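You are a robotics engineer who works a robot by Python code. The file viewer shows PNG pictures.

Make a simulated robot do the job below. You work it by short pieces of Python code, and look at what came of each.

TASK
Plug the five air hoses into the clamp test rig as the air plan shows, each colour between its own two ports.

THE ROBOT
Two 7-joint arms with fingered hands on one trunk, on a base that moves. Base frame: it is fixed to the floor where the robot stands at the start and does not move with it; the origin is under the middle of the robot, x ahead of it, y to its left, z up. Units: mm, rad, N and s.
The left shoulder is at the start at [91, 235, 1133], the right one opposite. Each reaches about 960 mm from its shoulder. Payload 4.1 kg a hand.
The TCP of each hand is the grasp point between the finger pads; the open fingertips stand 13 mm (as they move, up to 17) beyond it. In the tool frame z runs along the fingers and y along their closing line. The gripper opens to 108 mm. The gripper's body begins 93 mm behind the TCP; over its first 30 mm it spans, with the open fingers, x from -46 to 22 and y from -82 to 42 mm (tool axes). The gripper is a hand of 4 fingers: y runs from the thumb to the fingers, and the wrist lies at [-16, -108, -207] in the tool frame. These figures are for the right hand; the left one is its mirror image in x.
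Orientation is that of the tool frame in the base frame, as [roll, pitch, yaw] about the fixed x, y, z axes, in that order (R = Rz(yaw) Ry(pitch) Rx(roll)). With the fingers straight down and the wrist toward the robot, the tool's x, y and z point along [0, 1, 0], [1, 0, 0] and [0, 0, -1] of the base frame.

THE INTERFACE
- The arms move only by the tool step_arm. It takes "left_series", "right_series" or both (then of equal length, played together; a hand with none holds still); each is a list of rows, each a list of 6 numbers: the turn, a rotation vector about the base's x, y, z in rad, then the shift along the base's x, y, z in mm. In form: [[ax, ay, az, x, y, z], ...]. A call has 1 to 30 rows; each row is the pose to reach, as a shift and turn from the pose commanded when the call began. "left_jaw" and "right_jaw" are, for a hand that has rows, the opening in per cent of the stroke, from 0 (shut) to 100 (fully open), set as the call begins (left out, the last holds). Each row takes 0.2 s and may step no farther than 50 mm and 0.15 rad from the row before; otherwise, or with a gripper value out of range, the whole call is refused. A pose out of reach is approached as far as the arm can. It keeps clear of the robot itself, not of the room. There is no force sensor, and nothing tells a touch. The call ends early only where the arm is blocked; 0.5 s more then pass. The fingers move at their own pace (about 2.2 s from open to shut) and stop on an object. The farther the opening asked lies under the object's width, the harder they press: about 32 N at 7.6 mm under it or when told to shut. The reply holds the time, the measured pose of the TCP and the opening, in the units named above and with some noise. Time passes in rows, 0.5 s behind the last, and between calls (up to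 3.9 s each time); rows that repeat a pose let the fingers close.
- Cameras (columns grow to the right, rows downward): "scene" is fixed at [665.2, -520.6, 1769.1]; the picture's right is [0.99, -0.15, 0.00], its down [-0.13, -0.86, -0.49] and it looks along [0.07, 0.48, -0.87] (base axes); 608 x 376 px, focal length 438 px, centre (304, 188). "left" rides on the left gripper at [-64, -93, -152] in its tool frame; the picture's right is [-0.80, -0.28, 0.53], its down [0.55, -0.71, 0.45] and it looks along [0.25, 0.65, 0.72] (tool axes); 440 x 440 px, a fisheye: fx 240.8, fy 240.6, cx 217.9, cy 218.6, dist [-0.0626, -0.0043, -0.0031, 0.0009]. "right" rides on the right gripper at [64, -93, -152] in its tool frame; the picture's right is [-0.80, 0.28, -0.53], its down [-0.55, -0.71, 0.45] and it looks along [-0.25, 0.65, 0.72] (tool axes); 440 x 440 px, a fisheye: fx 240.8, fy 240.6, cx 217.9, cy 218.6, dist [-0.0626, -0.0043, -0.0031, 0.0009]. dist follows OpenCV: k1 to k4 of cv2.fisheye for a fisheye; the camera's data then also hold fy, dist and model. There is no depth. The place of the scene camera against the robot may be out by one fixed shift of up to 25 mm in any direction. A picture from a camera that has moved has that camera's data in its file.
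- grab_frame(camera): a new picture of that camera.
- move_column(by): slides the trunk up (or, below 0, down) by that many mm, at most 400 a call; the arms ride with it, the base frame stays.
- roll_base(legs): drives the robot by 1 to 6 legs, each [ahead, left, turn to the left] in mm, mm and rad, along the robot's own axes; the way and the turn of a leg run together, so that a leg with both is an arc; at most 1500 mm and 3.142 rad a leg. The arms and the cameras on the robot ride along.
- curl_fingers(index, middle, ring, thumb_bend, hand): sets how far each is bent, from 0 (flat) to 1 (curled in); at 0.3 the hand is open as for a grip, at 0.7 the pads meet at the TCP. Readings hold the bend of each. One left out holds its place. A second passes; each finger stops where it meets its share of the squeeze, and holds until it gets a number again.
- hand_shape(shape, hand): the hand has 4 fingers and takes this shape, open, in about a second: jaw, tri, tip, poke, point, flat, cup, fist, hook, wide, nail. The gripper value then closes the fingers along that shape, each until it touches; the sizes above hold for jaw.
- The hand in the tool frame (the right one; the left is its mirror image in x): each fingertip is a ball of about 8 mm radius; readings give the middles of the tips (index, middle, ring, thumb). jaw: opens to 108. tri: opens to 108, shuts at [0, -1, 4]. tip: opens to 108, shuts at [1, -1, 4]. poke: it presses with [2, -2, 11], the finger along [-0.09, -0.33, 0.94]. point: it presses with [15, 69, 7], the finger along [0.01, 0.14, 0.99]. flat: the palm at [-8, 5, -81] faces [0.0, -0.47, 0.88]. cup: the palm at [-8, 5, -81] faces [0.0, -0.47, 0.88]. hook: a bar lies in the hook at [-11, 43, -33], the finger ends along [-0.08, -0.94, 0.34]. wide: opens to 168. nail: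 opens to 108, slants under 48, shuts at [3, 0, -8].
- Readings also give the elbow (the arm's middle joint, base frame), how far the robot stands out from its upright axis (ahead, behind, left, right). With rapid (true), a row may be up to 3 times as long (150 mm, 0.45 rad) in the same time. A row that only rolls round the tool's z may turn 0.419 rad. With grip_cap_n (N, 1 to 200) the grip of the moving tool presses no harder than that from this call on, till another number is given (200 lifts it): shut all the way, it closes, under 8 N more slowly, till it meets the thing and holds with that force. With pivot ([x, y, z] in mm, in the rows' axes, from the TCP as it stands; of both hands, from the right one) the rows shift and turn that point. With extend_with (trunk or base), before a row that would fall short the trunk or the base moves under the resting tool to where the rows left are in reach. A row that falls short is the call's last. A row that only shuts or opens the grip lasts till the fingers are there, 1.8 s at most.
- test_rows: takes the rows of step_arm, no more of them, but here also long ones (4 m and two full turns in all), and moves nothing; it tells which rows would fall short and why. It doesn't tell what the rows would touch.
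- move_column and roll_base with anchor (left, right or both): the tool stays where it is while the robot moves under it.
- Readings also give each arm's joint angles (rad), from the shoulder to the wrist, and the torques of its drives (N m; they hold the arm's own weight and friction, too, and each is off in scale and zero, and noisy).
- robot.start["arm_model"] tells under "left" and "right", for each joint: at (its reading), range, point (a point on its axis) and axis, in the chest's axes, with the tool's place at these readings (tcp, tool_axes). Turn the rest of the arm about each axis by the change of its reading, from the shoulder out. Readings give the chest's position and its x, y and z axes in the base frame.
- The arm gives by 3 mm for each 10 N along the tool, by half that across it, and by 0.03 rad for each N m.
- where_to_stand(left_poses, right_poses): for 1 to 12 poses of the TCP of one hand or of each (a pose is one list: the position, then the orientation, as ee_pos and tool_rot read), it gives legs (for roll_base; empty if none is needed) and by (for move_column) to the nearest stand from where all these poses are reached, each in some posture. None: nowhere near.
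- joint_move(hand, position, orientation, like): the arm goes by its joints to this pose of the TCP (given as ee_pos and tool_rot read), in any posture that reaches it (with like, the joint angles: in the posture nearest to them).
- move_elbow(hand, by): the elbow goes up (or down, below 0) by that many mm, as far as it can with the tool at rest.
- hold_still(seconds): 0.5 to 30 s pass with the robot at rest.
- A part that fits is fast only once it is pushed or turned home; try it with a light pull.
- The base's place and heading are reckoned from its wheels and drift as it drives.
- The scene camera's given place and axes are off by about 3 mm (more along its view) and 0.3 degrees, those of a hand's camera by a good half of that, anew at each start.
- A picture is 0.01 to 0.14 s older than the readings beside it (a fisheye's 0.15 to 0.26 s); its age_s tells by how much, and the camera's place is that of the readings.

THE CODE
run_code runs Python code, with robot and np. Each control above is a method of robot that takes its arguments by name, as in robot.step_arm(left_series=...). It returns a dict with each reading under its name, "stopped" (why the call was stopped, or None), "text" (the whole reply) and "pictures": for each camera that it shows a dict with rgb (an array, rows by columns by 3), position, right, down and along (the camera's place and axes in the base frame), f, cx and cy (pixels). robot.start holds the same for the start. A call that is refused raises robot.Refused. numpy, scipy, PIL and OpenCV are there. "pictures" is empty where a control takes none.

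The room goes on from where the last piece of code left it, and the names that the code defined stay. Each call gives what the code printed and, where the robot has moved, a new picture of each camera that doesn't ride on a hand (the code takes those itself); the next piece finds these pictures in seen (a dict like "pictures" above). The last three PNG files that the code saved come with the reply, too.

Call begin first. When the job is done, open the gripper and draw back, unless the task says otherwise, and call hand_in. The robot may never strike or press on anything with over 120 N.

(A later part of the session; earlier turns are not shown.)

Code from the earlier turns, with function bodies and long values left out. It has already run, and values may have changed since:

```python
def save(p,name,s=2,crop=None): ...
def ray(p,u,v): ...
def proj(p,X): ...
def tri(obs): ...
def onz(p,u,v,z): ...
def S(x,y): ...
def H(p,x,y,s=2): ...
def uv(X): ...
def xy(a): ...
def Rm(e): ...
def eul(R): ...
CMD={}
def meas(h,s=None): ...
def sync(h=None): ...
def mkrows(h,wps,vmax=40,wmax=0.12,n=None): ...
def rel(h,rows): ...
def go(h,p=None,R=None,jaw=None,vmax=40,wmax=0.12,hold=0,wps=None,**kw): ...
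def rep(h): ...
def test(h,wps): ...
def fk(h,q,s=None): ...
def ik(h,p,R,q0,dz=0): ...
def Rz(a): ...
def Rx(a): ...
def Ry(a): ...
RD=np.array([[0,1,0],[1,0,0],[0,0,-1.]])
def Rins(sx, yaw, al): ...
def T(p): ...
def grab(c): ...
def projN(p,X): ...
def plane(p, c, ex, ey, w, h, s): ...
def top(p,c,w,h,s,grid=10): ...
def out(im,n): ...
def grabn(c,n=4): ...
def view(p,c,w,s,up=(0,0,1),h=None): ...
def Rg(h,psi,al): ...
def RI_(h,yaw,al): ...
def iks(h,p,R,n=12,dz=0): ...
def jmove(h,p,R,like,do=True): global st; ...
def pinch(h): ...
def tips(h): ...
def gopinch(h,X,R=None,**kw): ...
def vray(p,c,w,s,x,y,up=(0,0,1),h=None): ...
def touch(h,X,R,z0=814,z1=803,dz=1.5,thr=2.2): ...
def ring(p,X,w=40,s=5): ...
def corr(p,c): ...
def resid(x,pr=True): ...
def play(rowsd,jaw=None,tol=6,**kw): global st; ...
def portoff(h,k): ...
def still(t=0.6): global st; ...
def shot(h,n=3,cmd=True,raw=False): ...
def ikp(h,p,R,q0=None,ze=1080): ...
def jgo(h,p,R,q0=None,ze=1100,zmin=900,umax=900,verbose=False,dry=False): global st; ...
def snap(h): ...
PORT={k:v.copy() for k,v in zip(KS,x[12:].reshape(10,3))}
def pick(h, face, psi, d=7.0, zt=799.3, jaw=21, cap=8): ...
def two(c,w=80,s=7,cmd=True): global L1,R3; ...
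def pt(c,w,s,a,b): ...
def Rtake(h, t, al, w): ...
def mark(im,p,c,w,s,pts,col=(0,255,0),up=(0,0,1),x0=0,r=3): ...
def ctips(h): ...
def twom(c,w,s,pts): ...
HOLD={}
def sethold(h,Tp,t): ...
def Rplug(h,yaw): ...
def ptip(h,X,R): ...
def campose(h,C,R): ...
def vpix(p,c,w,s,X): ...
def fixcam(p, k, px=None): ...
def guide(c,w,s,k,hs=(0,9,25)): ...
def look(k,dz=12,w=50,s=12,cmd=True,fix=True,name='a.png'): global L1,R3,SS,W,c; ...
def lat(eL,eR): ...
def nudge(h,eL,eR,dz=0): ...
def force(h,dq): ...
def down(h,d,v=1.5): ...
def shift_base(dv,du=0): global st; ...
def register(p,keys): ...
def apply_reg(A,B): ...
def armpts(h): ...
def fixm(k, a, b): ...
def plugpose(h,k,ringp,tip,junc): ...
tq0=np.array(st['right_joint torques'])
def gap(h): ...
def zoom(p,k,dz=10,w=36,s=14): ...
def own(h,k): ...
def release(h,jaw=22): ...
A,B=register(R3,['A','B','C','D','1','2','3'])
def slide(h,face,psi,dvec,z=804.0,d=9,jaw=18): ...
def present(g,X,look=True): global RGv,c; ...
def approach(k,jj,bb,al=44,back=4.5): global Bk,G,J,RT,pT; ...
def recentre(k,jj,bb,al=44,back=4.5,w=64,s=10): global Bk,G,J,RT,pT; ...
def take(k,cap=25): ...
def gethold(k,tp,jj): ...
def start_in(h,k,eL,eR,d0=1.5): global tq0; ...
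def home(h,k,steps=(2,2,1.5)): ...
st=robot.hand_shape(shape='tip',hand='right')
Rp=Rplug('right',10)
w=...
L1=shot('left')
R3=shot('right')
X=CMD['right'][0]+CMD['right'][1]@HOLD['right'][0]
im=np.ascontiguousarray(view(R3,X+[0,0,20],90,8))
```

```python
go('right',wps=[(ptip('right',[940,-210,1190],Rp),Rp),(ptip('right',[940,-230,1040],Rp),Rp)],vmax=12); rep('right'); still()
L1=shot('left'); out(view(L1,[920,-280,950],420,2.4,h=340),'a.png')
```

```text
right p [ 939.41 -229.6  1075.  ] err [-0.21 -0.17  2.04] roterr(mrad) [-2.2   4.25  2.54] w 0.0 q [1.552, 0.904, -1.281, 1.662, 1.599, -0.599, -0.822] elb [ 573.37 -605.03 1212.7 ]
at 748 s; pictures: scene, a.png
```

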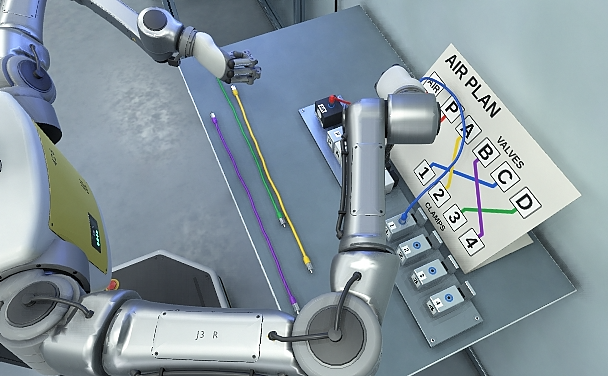

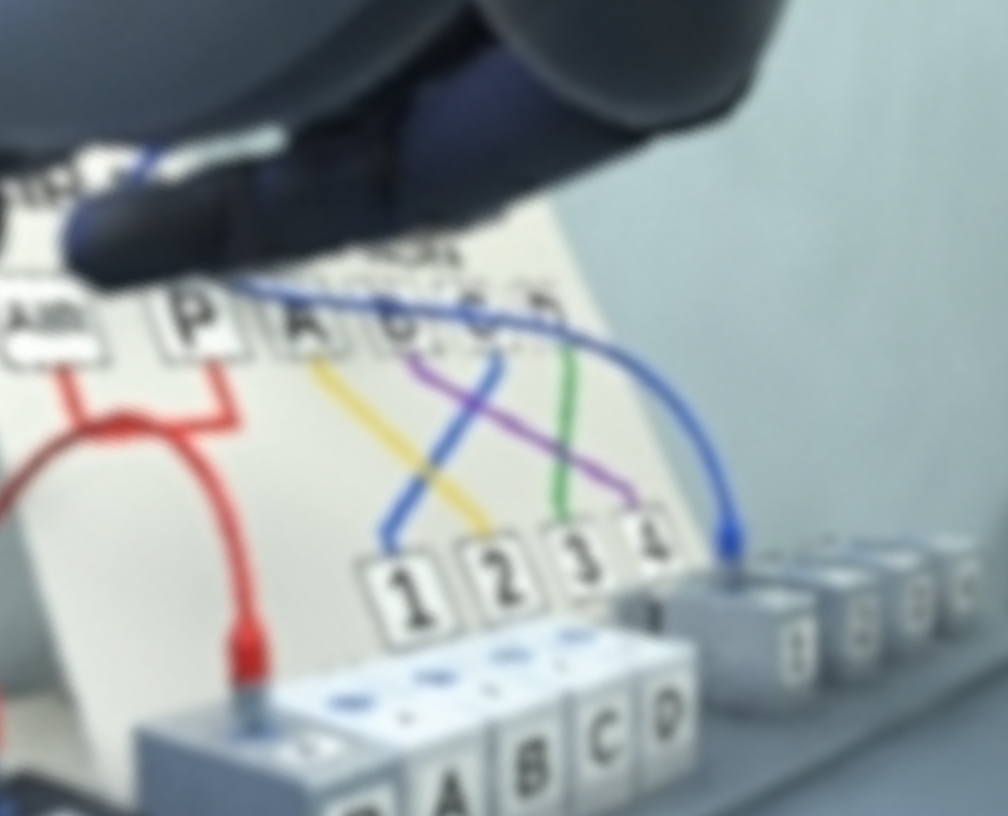

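```python
go('right',wps=[(ptip('right',PORT['C']+[0,0,110],Rp),Rp),(ptip('right',PORT['C']+[0,0,30],Rp),Rp)],vmax=10); rep('right'); still()
L1=shot('left'); out(view(L1,[920,-240,930],420,2.4,h=340),'a.png')
Ro=RI_('left',10,25); po=campose('left',PORT['C']+[-150,190,95],Ro); print(po)
```

```text
right p [ 876.52 -229.59  926.6 ] err [-0.02  0.56  2.04] roterr(mrad) [-2.2   4.25  2.54] w 0.0 q [1.241, 0.915, -1.332, 1.888, 0.991, -0.469, -0.45] elb [ 555.52 -640.55 1113.8 ]
[ 906.63 -102.97  950.32]
at 753 s; pictures: scene, a.png
```

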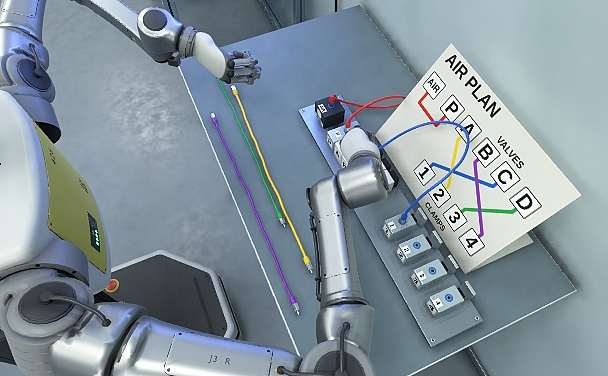

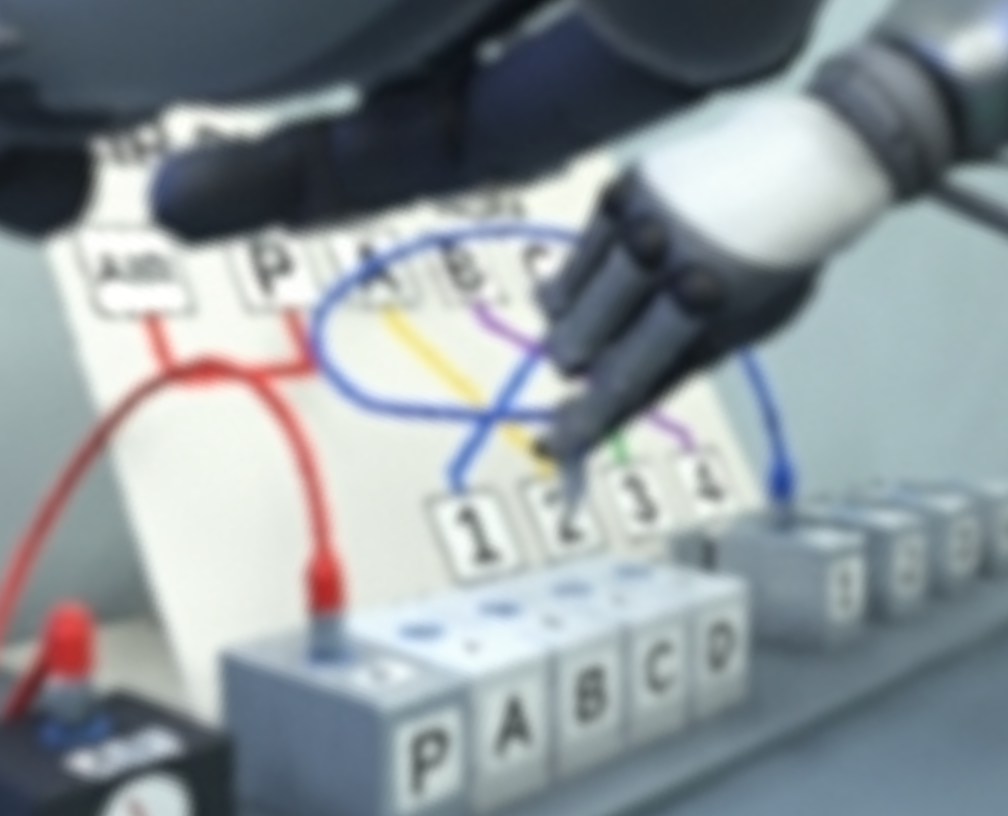

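```python
Ro=RI_('left',33,22); po=campose('left',PORT['C']+[-140,200,100],Ro); print(po)
w=[(po+[-110,20,30],Ro),(po,Ro)]
print(test('left',w))
go('left',wps=w,vmax=20,wmax=0.1); rep('left'); armpts('left')
go('right',ptip('right',PORT['C']+[0,0,15],Rp),vmax=5); still()
look('C',dz=18,w=60,s=10,fix=False); save(L1,'l.png')
```

```text
[926.75 -17.75 964.03]
every row is in reach
left fingertips at the last pose, as now bent (base frame): [[902.0, 217.0, 964.0], [866.0, 200.0, 991.0], [862.0, 202.0, 1012.0], [882.0, 233.0, 966.0]]
left p [929.2  -17.56 964.3 ] err [2.45 0.2  0.27] roterr(mrad) [ 1.37 -1.7   1.07] w 8.7 q [1.072, 0.881, -1.265, 1.892, -0.024, -1.112, 0.251] elb [ 554.    271.11 1051.5 ]
left elbow [ 555.53  271.82 1052.02] wrist [ 709.53  -28.81 1058.97] [ 761.85  -34.26 1042.9 ] cam [736.92 -30.73 961.6 ]
at 758 s; pictures: scene, a.png, l.png
```

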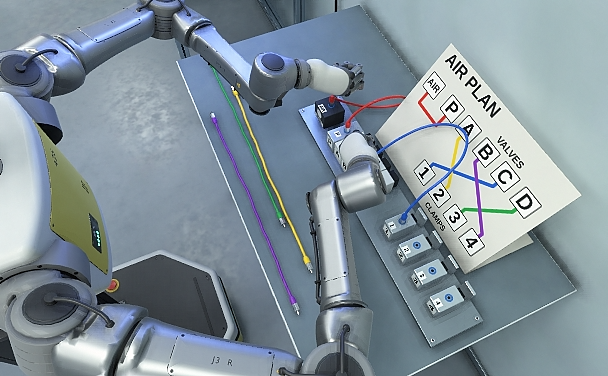

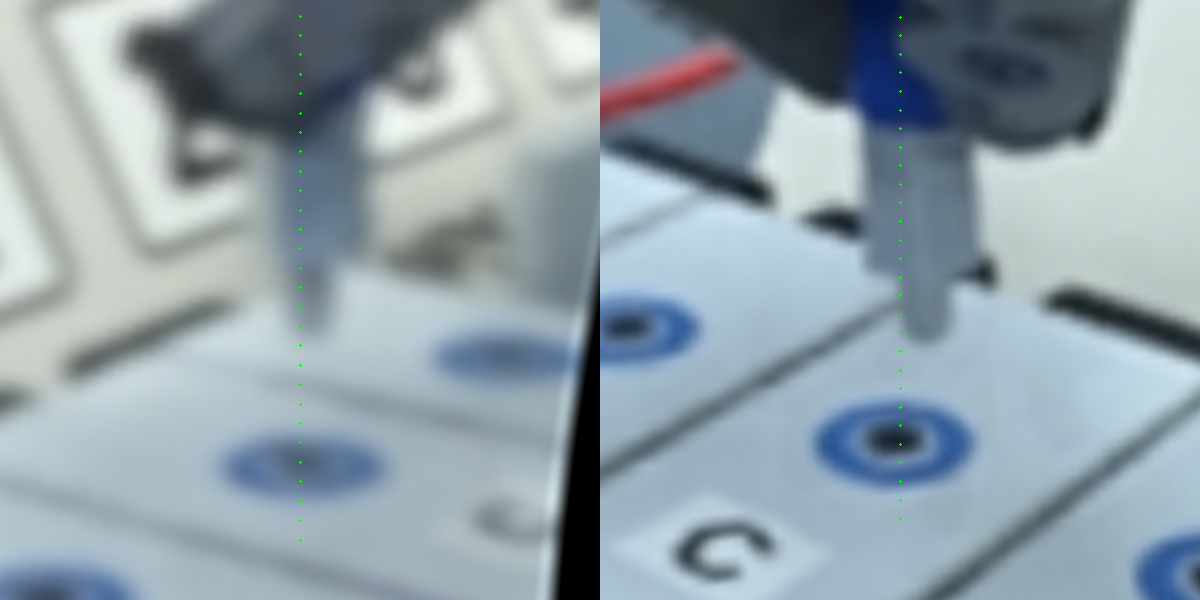

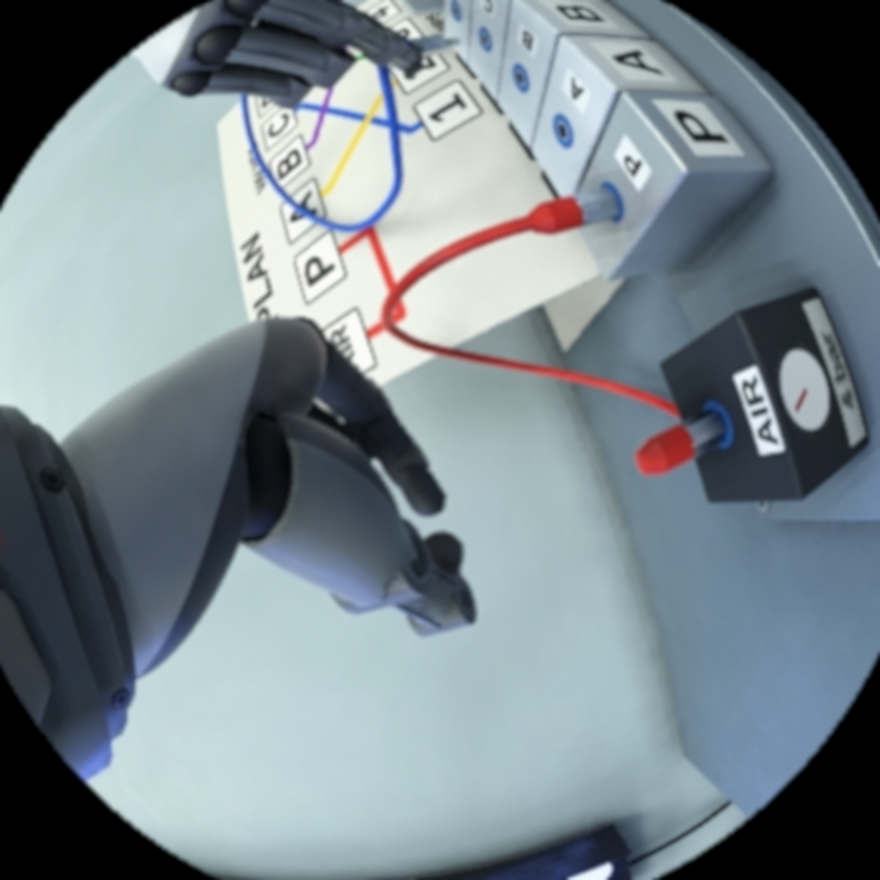

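```python
def settle(h,k,yaw,hz=3):
    global Rp
    Rp=Rplug(h,yaw)
    go(h,ptip(h,PORT[k]+[0,0,10],Rp),Rp,vmax=5,wmax=0.05)
    go(h,ptip(h,PORT[k]+[0,0,hz],Rp),Rp,vmax=4); still(); look(k,fix=False)
plugpose('right','C',((303,466),(894,444)),((311,333),(927,337)),((313,105),(915,112)))
settle('right','C',10)
```

```text
cam shift [ 0.22  0.22 -0.13]
cam shift [-0.02 -0.81 -0.86]
[ 1.25 -3.26 13.21] [0.0, 0.0]
[ 0.41 -2.26 37.45] [0.1, 0.1]
len 24.278528233526124
axis [ 0.03 -0.04 -1.  ]
hold (array([23.12, -5.69, 25.66]), array([ 0.67, -0.09,  0.74])) alpha 47.50042036207655
at 761 s; pictures: scene, a.png
```

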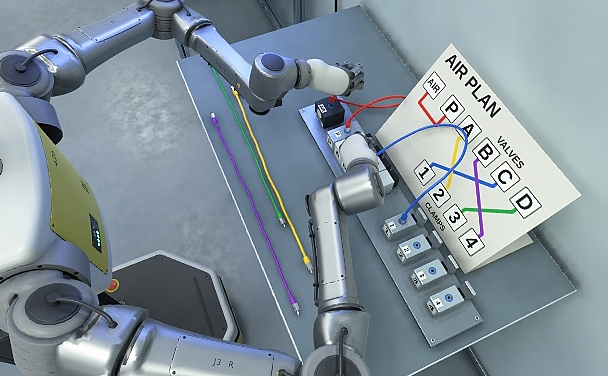

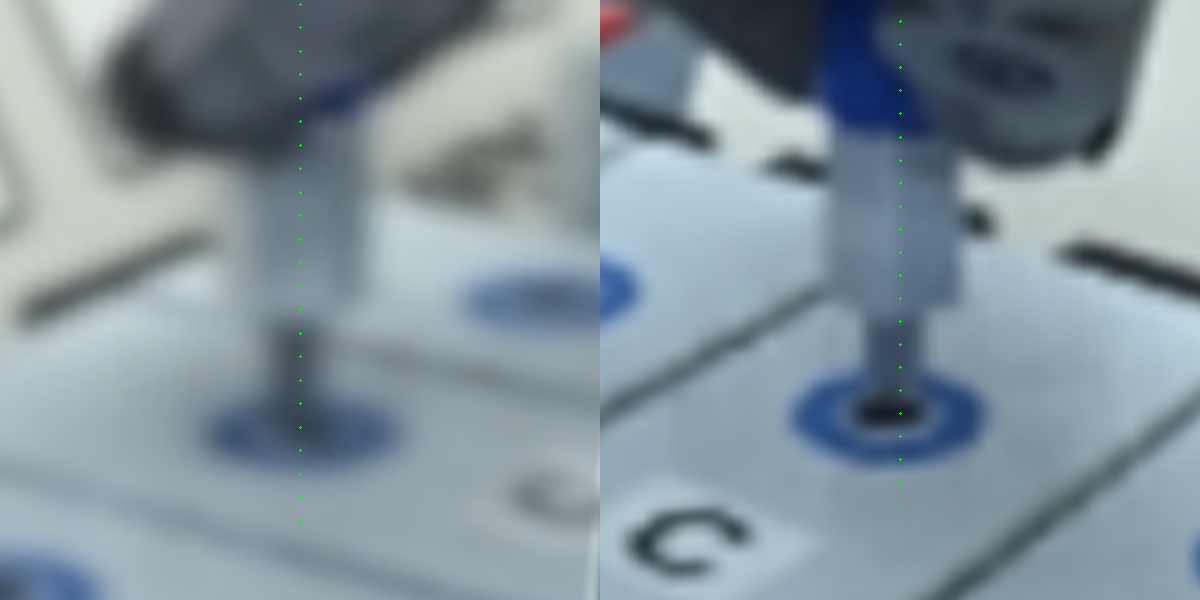

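```python
start_in('right','C',-0.6,0.4)
```

```text
err [-0.72  0.67  1.18] dtq [-2.38 -0.23 -1.55  0.31  0.42 -0.35  0.11] F [-1.85 -0.59 -2.56] tips [  1.2   7.1   5.1  -0.7 -12.4   2.6]
err [0.11 1.06 2.88] dtq [-4.35 -1.05 -2.84  0.07  0.62 -0.65  0.27] F [-1.    0.46 -5.85] tips [  1.2   7.1   5.1  -0.7 -12.4   2.6]
at 765 s; pictures: scene, a.png
```

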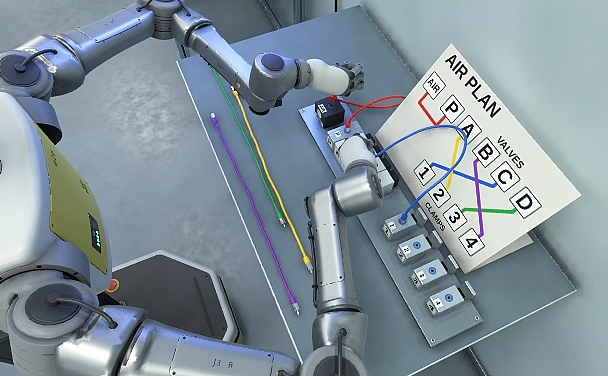

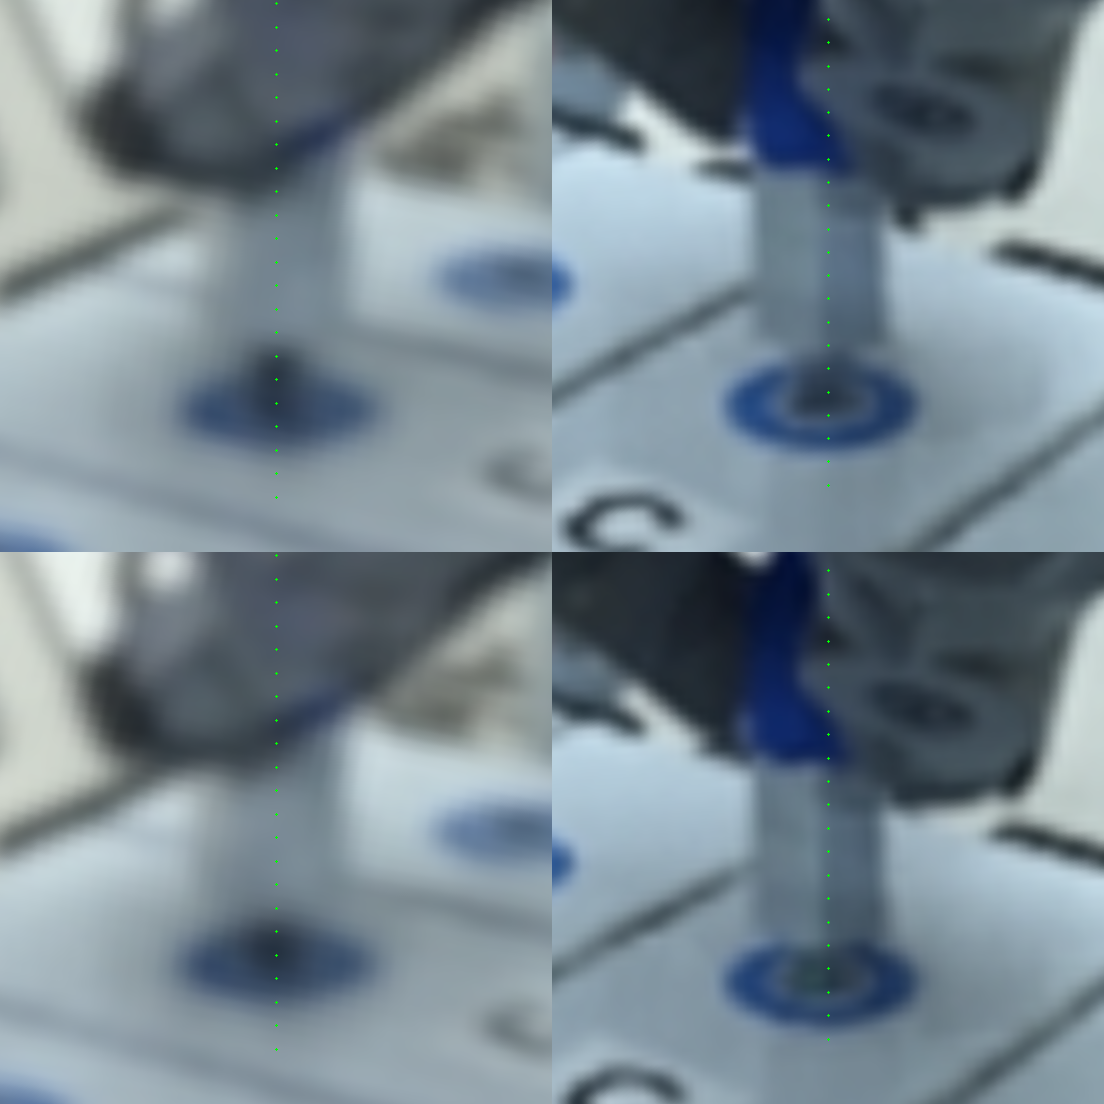

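```python
def press(h,k,Fmax=15.5,n=9,d=2.5):
    for i in range(n):
        down(h,d); F=-force(h,np.array(st[h+'_joint torques'])-tq0)[2]
        if F>Fmax or gap(h)>10.5: break
    a=look(k,fix=False,name=None,w=46)
    return a
def pulltest(h,k):
    down(h,-(gap(h)+0.5),v=2); down(h,-2.5); return look(k,fix=False,name=None,w=46)
a=press('right','C'); out(a,'a.png')
```

```text
err [-1.71  0.84  5.88] dtq [-6.02 -1.8  -4.7   0.    0.85 -0.81  0.3 ] F [-0.52  1.54 -9.08] tips [  1.2   7.1   5.1  -0.7 -12.4   2.6]
err [-0.71  1.08  7.48] dtq [-7.28 -2.01 -6.17  0.58  1.12 -1.13  0.46] F [ -2.8    0.87 -10.46] tips [  1.2   7.1   5.1  -0.7 -12.4   2.6]
err [-0.39  0.37  7.88] dtq [-9.29 -1.31 -6.83  0.08  1.15 -1.29  0.39] F [ -2.9   -0.24 -12.14] tips [  1.2   7.1   5.1  -0.7 -12.4   2.6]
err [-1.04 -1.21  6.48] dtq [-7.58 -1.14 -6.02 -0.01  1.06 -1.18  0.4 ] F [ -2.45  -0.17 -10.36] tips [  1.2   7.1   5.1  -0.7 -12.4   2.6]
err [-0.91 -1.14  8.58] dtq [-9.71 -1.25 -7.63 -0.64  1.29 -1.6   0.46] F [ -1.62  -0.09 -13.76] tips [  1.2   7.1   5.1  -0.7 -12.4   2.6]
err [-0.02 -0.56 11.38] dtq [-11.64  -1.98  -9.72  -0.51   1.63  -1.9    0.5 ] F [ -2.06   0.55 -17.05] tips [  1.2   7.1   5.1  -0.7 -12.4   2.6]
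at 776 s; pictures: scene, a.png
```

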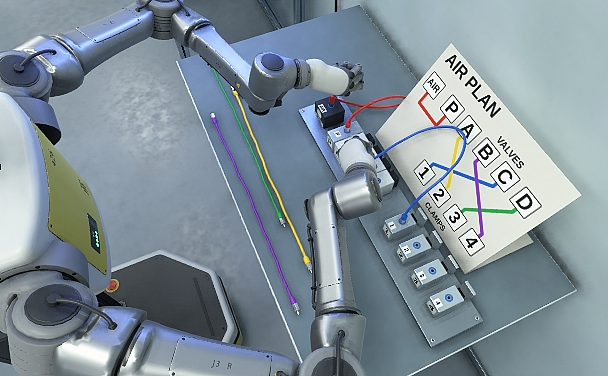

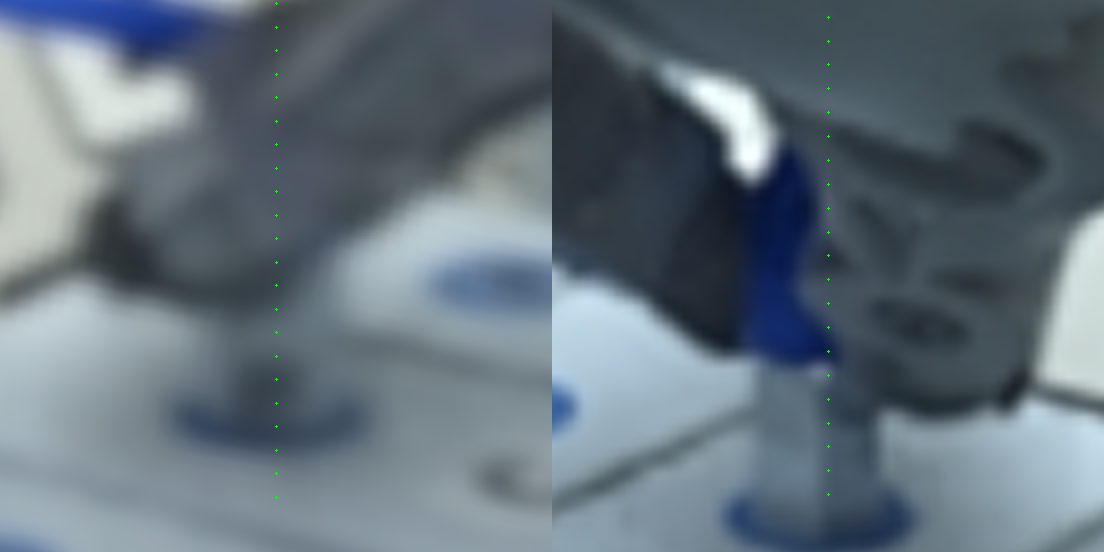

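```python
b=pulltest('right','C'); down('right',7,v=2); release('right')
d=look('C',dz=20,fix=False,w=69,s=8,name=None); out(np.vstack([b,d]),'a.png')
go('left',CMD['left'][0]+[-150,30,40],vmax=25)
go('right',CMD['right'][0]+[-70,-60,60],vmax=20)
```

```text
err [-0.33  0.56  0.  ] dtq [-0.17  0.16  0.69  0.28  0.   -0.16 -0.04] F [-1.09 -0.79  0.81] tips [  1.2   7.1   5.1  -0.7 -12.4   2.6]
err [ 0.25  0.82 -2.  ] dtq [ 3.86  0.69  3.36  0.38 -0.62  0.65 -0.2 ] F [ 0.12 -0.39  6.08] tips [  1.2   7.1   5.1  -0.7 -12.4   2.6]
err [-1.2  0.8  5.1] dtq [-5.35 -1.07 -3.8  -0.19  0.68 -0.8   0.2 ] F [-0.65  0.54 -7.5 ] tips [  1.2   7.1   5.1   0.1 -13.    3.2]
err [-0.92  0.31  0.  ] dtq [-1.38  0.2  -0.62  0.35  0.15 -0.27  0.1 ] F [-1.98 -1.15 -0.74] tips [  0.    8.5   5.9   0.1 -12.3   4.1]
at 793 s; pictures: scene, a.png
```

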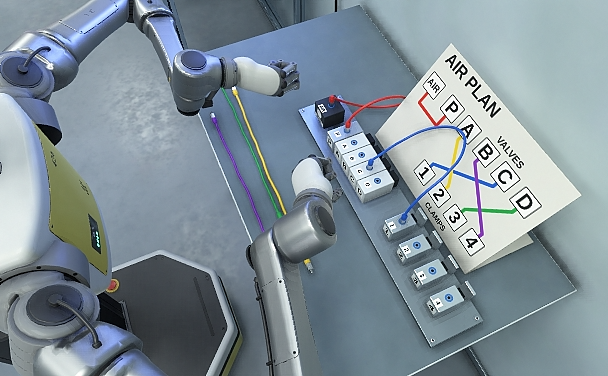

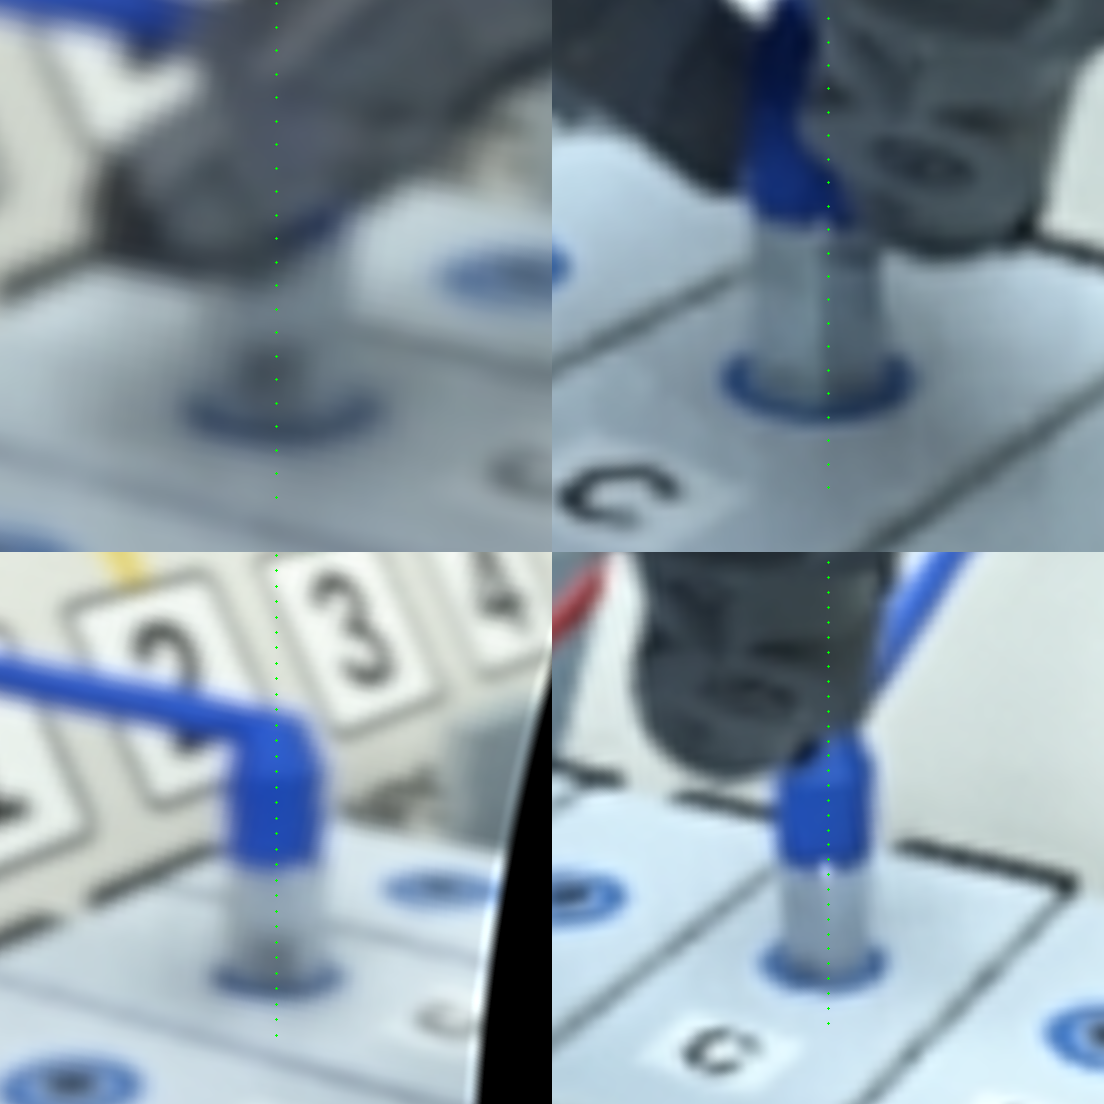

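```python
go('left',[720,40,1020],vmax=25); go('right',[730,-330,1020],vmax=25)
shift_base(-125)
jgo('right',[770,-470,1000],RI_('right',0,50),q0=st['right_joint angles'],verbose=True); still()
R3=shot('right'); A,B=register(R3,['A','B','D','2','3','4']); apply_reg(A,B)
st=robot.hand_shape(shape='nail',hand='right'); go('right',jaw=20,hold=4,grip_cap_n=8)
go('right',[700,-450,1000],vmax=25)
jgo('right',[690,-430,930],RD,q0=[.7,1.2,-.7,2.2,.8,-1.3,1.2],verbose=True); go('right',[680,-430,870]); still(); rep('right')
R3=shot('right'); out(top(R3,[640,-370,805.5],140,140,6),'a.png')
```

```text
PROBLEM None ['left'] ['left hand out of reach, approached as far as the arm can: row 2 (row 2: joint 4 at its end (1 is at the shoulder); short by 8.0 mm and 0.0 rad)', "left joints allow a turn about the tool's z of: [4.189, -2.967]"]
left p [ 745.83   25.83 1012.8 ] err [ 25.83 -14.17  -7.2 ] roterr(mrad) [ 0.15  2.26 -4.15] w 8.7 q [0.675, 0.92, -0.862, 2.522, -0.049, -1.531, -0.075] elb [470.46 320.12 965.1 ]
Traceback (most recent call last):
  File "code109", line 2, in <module>
    go('left',[720,40,1020],vmax=25); go('right',[730,-330,1020],vmax=25)
    ~~^^^^^^^^^^^^^^^^^^^^^^^^^^^^^^
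  File "code6", line 40, in go
    return play({h:rows},jaw,**kw)
  File "code32", line 17, in play
    raise RuntimeError('move fell short')
RuntimeError: move fell short
at 794 s; pictures: scene
```

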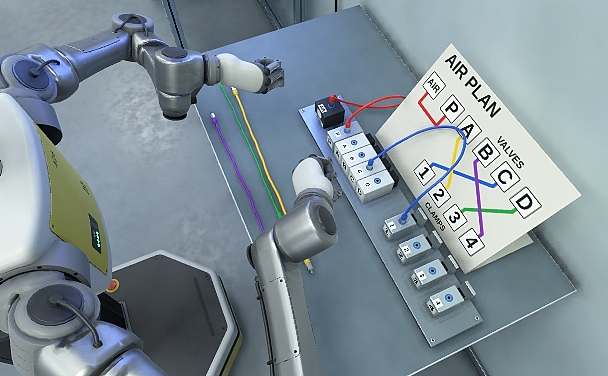

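```python
jgo('left',[740,30,1020],Rg('left',-90,25),q0=[.9,1.2,-.9,2.2,.8,-1.0,1.5],verbose=True)
go('right',[750,-330,1020],vmax=25)
shift_base(-125)
jgo('right',[780,-470,1000],RI_('right',0,50),q0=st['right_joint angles'],verbose=True); still()
R3=shot('right'); A,B=register(R3,['A','B','D','2','3','4']); apply_reg(A,B)
st=robot.hand_shape(shape='nail',hand='right'); go('right',jaw=20,hold=4,grip_cap_n=8)
jgo('right',[690,-430,930],RD,q0=[.7,1.2,-.7,2.2,.8,-1.3,1.2],verbose=True); go('right',[680,-430,870]); still(); rep('right')
R3=shot('right'); out(top(R3,[640,-370,805.5],140,140,6),'a.png')
```

```text
ik [ 0.8   1.29 -0.58  2.34  1.13 -1.19  1.38] 0.0 0.17 path [740.    27.87 978.95] [ 754.26   36.16 1020.  ]
None [198.8, -130.5, 0.253] [231.4, -247.6, 0.249] [ 156.82 -300.43    0.  ]
ik [ 0.96  1.18 -0.82  2.26  1.17 -0.87 -0.49] 0.0 0.25 path [ 744.58 -470.   1000.  ] [ 780.   -451.2  1022.67]
A [0.05 0.71 0.  ]
D [-0.66  1.66  0.  ]
2 [-2.04  2.1   0.  ]
3 [-2.17  2.06  0.  ]
4 [-2.25  1.91  0.  ]
rot -0.33820599349844266 shift [-1.41  1.69  0.  ]
ik [ 1.2   0.99 -1.25  2.45  0.77 -1.61  1.68] 0.0 0.06 path [ 690.01 -470.16  929.48] [ 774.94 -430.   1003.54]
right p [ 679.75 -429.48  872.  ] err [-0.25  0.52  2.  ] roterr(mrad) [-2.    2.59 -2.32] w 22.0 q [1.072, 0.935, -1.314, 2.447, 0.583, -1.623, 1.689] elb [ 524.86 -779.93 1061.5 ]
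at 809 s; pictures: scene, a.png
```

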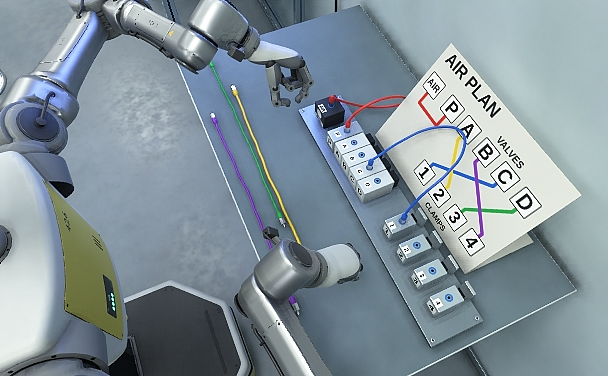

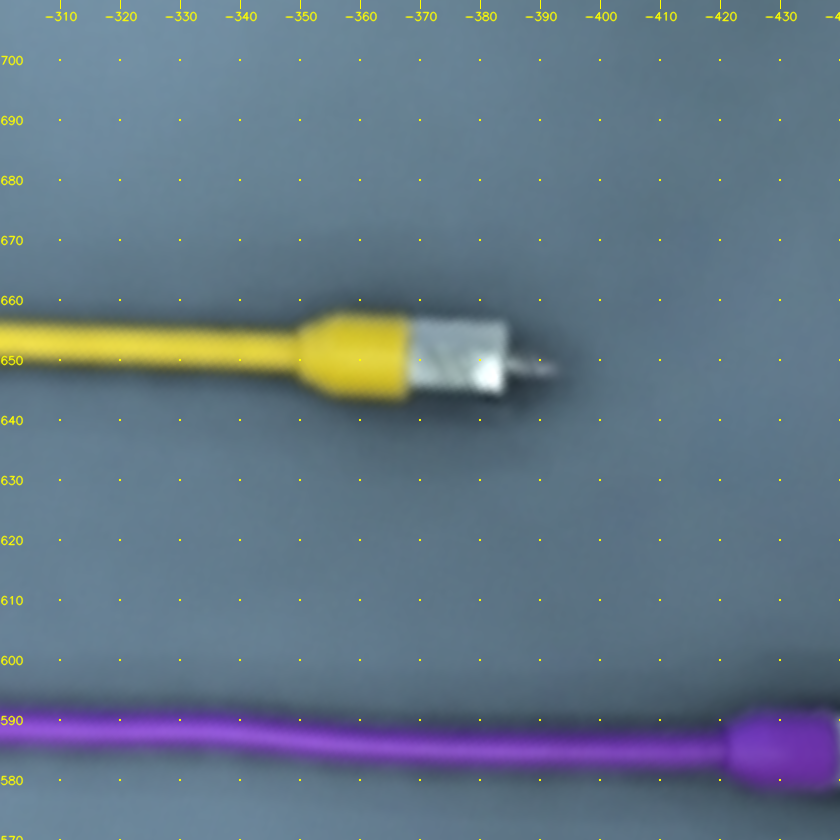

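```python
print(test('right',[([650,-379,835],RD),([650,-379,799],RD),([700,-420,880],Ry(-25)@RD),([770,-450,950],Ry(-70)@RD)]))
for p in ([650,-379,835],[640,-262,835],[586,-445,835]):
    for dz in (0,100,180): print(p,dz,ik('right',np.array(p,float),RD,np.array(st['right_joint angles']),dz))
```

```text
every row is in reach
right fingertips at the last pose, as now bent (base frame): [[862.0, -226.0, 970.0], [817.0, -251.0, 964.0], [813.0, -270.0, 964.0], [848.0, -232.0, 934.0]]
[650, -379, 835] 0 (array([ 1.26,  0.82, -1.64,  2.43,  0.52, -1.58,  1.97]), np.float64(0.007803120824245892), np.float64(0.08664308907774432))
[650, -379, 835] 100 (array([ 0.76,  0.68, -1.39,  2.22,  0.19, -1.62,  1.62]), np.float64(0.004576189439576215), np.float64(0.2882968278149214))
[650, -379, 835] 180 (array([ 0.59,  0.61, -1.37,  2.03,  0.03, -1.47,  1.55]), np.float64(0.023914193502622378), np.float64(0.4831448808057406))
[640, -262, 835] 0 (array([ 1.51,  0.5 , -1.75,  2.27,  0.7 , -1.58,  2.21]), np.float64(0.005747590356510175), np.float64(0.23827193285153392))
[640, -262, 835] 100 (array([ 1.1 ,  0.42, -1.67,  2.09,  0.38, -1.65,  1.98]), np.float64(0.0044746918086654534), np.float64(0.3556248642103874))
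[640, -262, 835] 180 (array([ 0.82,  0.36, -1.58,  1.89,  0.14, -1.57,  1.79]), np.float64(0.02267184125811977), np.float64(0.4341612678467286))
[586, -445, 835] 0 (array([ 0.12, -0.14, -0.48,  2.46, -0.39, -2.  ,  0.21]), np.float64(0.013181114788844471), np.float64(0.004346781651045184))
[586, -445, 835] 100 (array([ 0.42,  0.77, -1.21,  2.41,  0.01, -1.65,  1.41]), np.float64(0.017933470130766585), np.float64(0.10321627346399431))
[586, -445, 835] 180 (array([ 0.29,  0.72, -1.21,  2.2 , -0.13, -1.45,  1.38]), np.float64(0.006025377968883998), np.float64(0.3091138457325977))
at 809 s; pictures: scene
```

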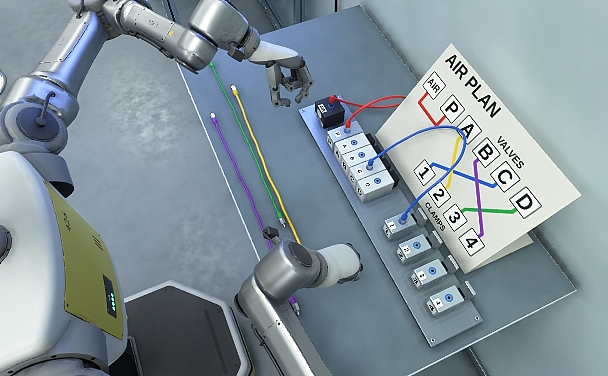

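```python
st=robot.hand_shape(shape='tip',hand='left'); go('left',jaw=27,hold=4,grip_cap_n=20)
pick('right',(650,-384),-92,d=7.0,zt=799.3,jaw=20)
present('right',[775,-450,950])
```

```text
right p [ 650.97 -380.19  800.5 ] err [ 0.81 -0.79  1.2 ] roterr(mrad) [-2.98  0.69  5.58] w 22.5 q [0.997, 0.745, -1.47, 2.372, 0.386, -1.703, 1.81] elb [ 539.81 -733.12  999.4 ]
dtorque [-1.19 -0.32 -1.47 -0.16  0.48 -0.08 -0.08] [[ 669.32 -379.11  808.38]
 [ 630.79 -379.67  809.61]]
9.4 [[2.8, 12.2, -7.8], [-9.1, -4.4, -57.7], [-27.3, -6.5, -65.4], [2.3, -10.3, -9.3]]
4.0 [[2.3, 11.1, -8.2], [-9.1, -1.7, -62.2], [-27.6, -3.7, -70.9], [1.5, -9.8, -7.6]]
right p [ 775.65 -449.64  950.  ] err [0.65 0.36 0.  ] roterr(mrad) [-0.    4.14  1.68] w 4.7 q [0.974, 0.902, -1.662, 2.053, -0.925, -1.627, 2.007] elb [ 506.83 -783.96 1019.6 ]
right elbow [ 509.64 -782.03 1021.23] wrist [ 539.8  -465.42  922.29] [ 592.38 -465.31  938.43] cam [ 601.4  -384.57  914.57]
[[2.3, 11.1, -8.2], [-9.1, -1.7, -62.2], [-27.6, -3.7, -70.9], [2.3, -9.7, -9.2]]
ik [ 1.19  0.87 -1.06  2.05  1.14 -1.01  1.88] 0.0 0.46 path [ 734.73 -330.    990.  ] [ 775.42  -91.39 1022.44]
at 828 s; pictures: scene, a.png
```

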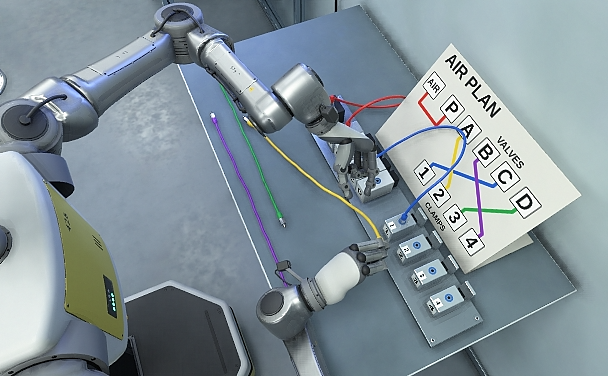

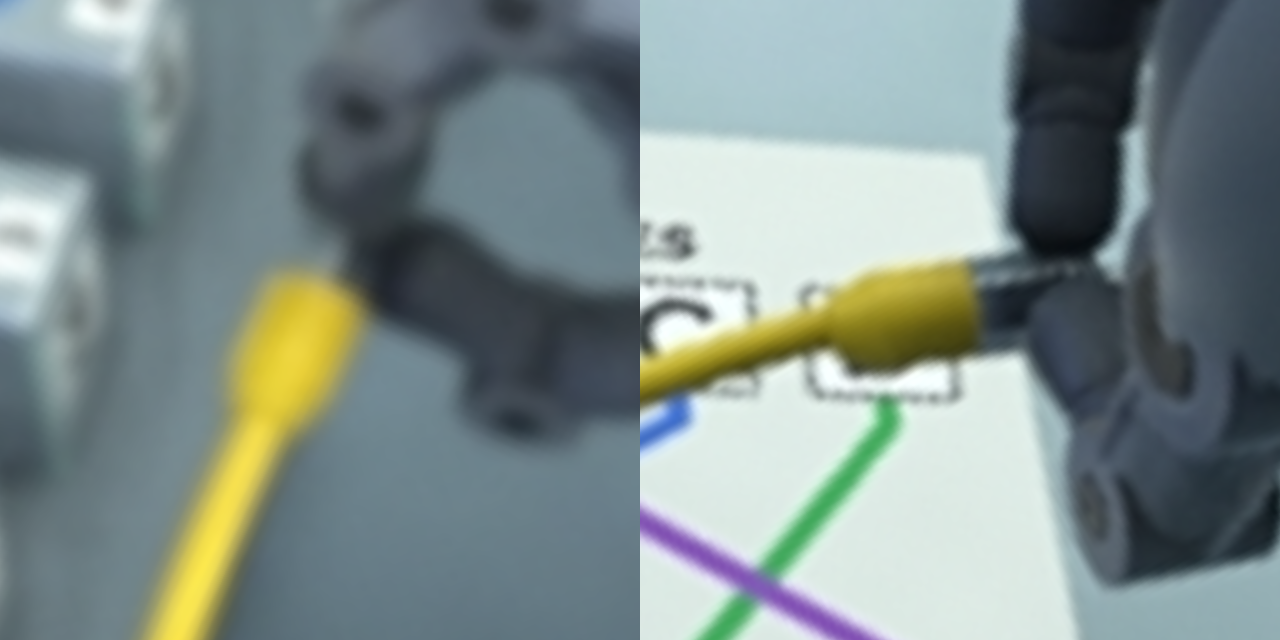

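```python
approach('left',((316,292),(972,305)),((263,420),(828,327)),al=40,back=3.0)
```

```text
[ 776.11 -437.12  950.34] [0.3, 0.3]
[ 778.59 -419.07  947.05] [0.1, 0.1]
t [-0.13 -0.97  0.18] 18.511937024754623
left p [ 780.04 -432.69  951.4 ] err [ 1.01 -0.92  0.5 ] roterr(mrad) [-0.63  0.63 -2.73] w 29.6 q [1.168, 0.623, -1.077, 1.852, 1.143, -0.897, 1.703] elb [ 603.72   52.99 1051.1 ]
at 833 s; pictures: scene, a.png
```

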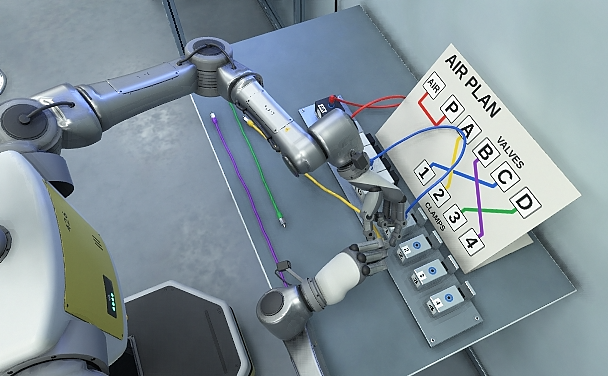

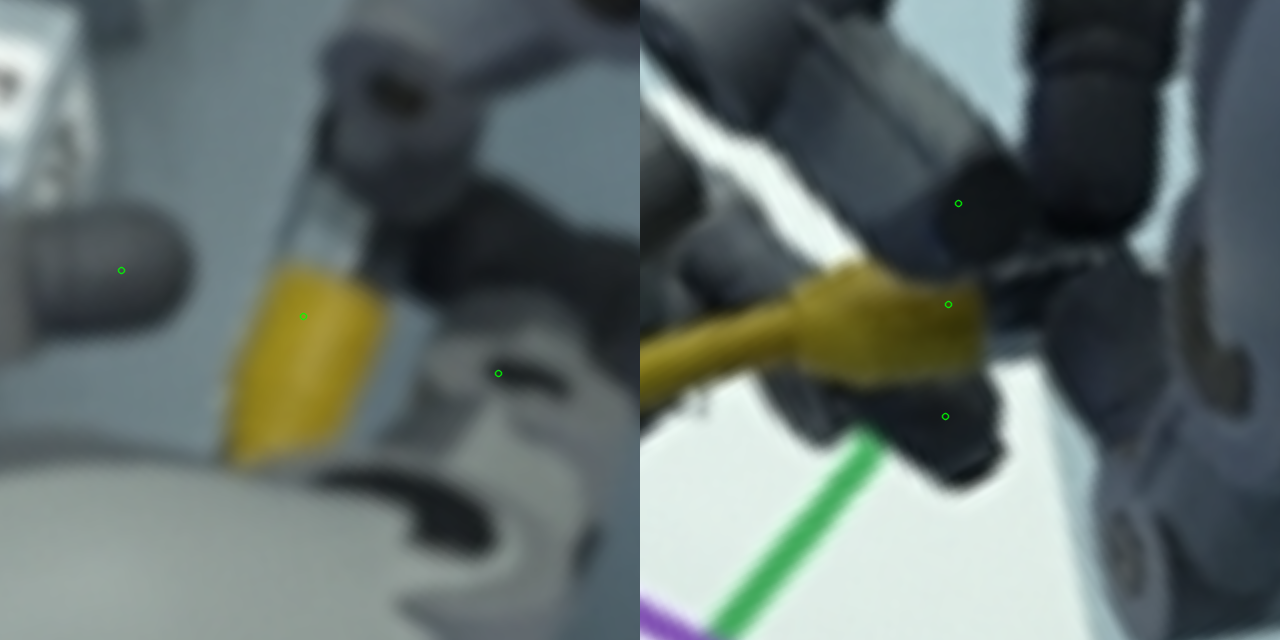

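```python
go('left',CMD['left'][0]+[-1.0,0,-0.9],vmax=2)
c=take('left',cap=30)
```

```text
2.3 [[-1.1, 9.2, 5.2], [8.2, -3.4, -62.1], [27.4, -4.7, -71.0], [-0.6, -11.3, 2.5]]
2.5 [[-1.1, 9.2, 5.2], [8.2, -3.4, -62.1], [27.4, -4.7, -71.0], [-0.6, -11.3, 2.5]]
at 841 s; pictures: scene, a.png
```

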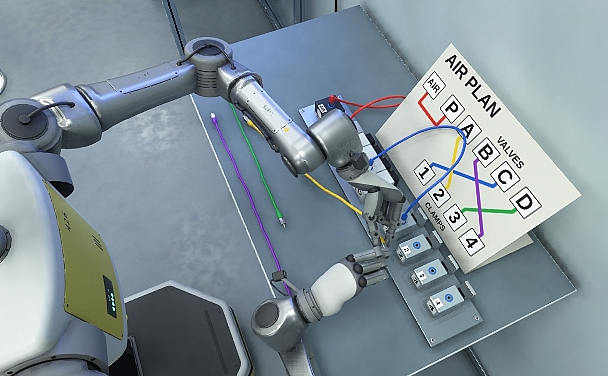

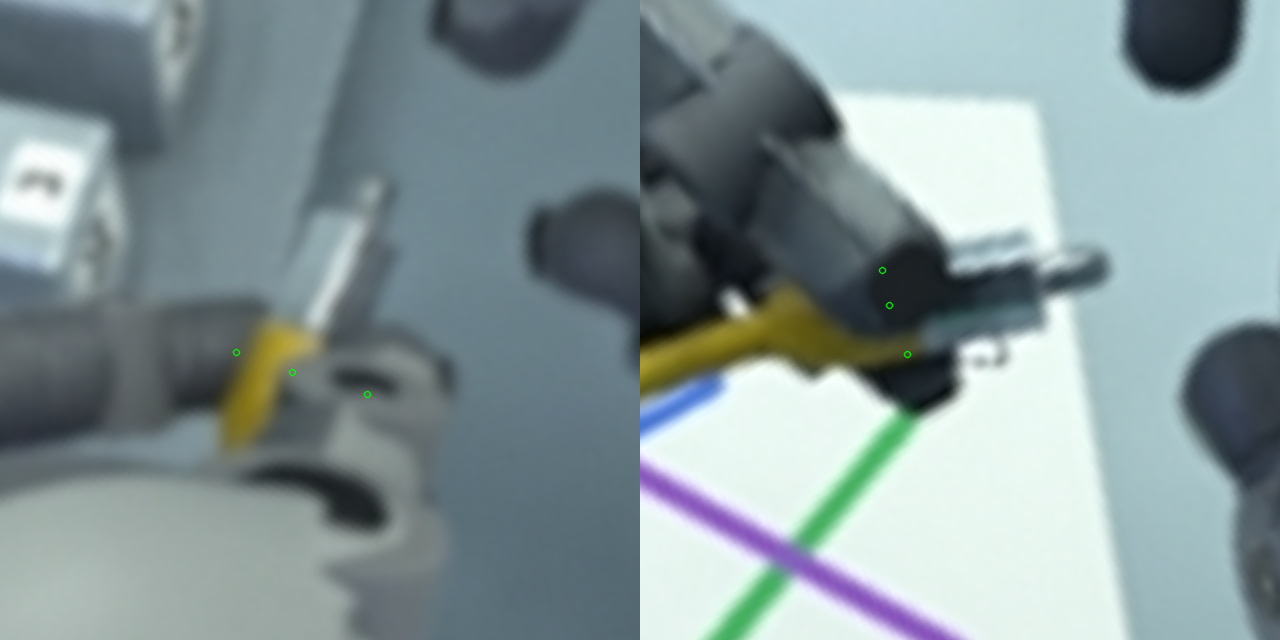

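```python
gethold('left',((378,180),(1108,264)),((305,338),(915,305)))
def to_clamp(k,yaw):
    global Rp
    go('right',CMD['right'][0]+[-10,-100,30],vmax=20,jaw=8)
    go('right',[770,PORT[k][1]-230,1000],Rg('right',90,20),vmax=25)
    Rp=Rplug('left',yaw)
    w=[(ptip('left',[810,PORT[k][1],915],Rp),Rp),(ptip('left',PORT[k]+[0,0,30],Rp),Rp)]
    tx=test('left',w+[(ptip('left',PORT[k]-[0,0,20],Rp),Rp)]); assert tx.startswith('every'),tx
    go('left',wps=w,vmax=12,wmax=0.07); rep('left'); armpts('left'); print(st['left_fingertips'])
    Ro=RI_('right',-15,25); po=campose('right',PORT[k]+[-90,-190,90],Ro)
    jgo('right',po+[-90,-70,40],Ro,q0=[.6,1.2,-.7,1.9,.6,-.4,-.5],verbose=True,umax=930)
    go('right',po,Ro,vmax=20); rep('right'); armpts('right')
    go('left',ptip('left',PORT[k]+[0,0,16],Rp),vmax=5); still()
    look(k,dz=18,w=60,s=10,fix=False)
to_clamp('2',20)
```

```text
[ 771.39 -460.96  954.92] [0.3, 0.3]
[ 776.07 -438.12  950.21] [0.7, 0.7]
23.782807270385714
hold (array([-22.3 ,  -2.29,  20.44]), array([-0.76, -0.07,  0.64])) alpha 40.02610686647164
left p [ 873.99 -446.4   923.1 ] err [1.56 1.   0.17] roterr(mrad) [ 0.69  3.34 -1.94] w 2.6 q [1.607, 0.398, -1.766, 1.66, 0.325, -1.018, 0.831] elb [ 635.03  -71.71 1163.3 ]
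left elbow [ 636.49  -77.08 1166.33] wrist [ 686.52 -397.6  1064.69] [ 731.21 -416.49 1038.77] cam [ 688.83 -422.19  966.06]
[[-1.6, 7.8, 4.1], [8.2, -3.4, -62.1], [27.4, -4.7, -71.0], [-0.3, -11.2, 3.4]]
ik [ 0.74  1.36 -0.94  1.97  0.36 -0.34 -0.18] 0.0 0.54 path [ 766.02 -677.02  981.15] [ 876.38 -645.69 1003.16]
right p [ 966.75 -590.53  948.3 ] err [ 0.37 -0.78  0.2 ] roterr(mrad) [ 1.7   2.09 -0.79] w 9.4 q [0.916, 1.082, -1.063, 1.719, 0.347, -0.391, -0.225] elb [ 474.51 -834.25 1052.9 ]
right elbow [ 474.9  -833.69 1052.46] wrist [ 759.11 -647.02 1052.79] [ 806.13 -625.31 1034.27] cam [ 783.48 -636.68  952.62]
at 862 s; pictures: scene, a.png
```

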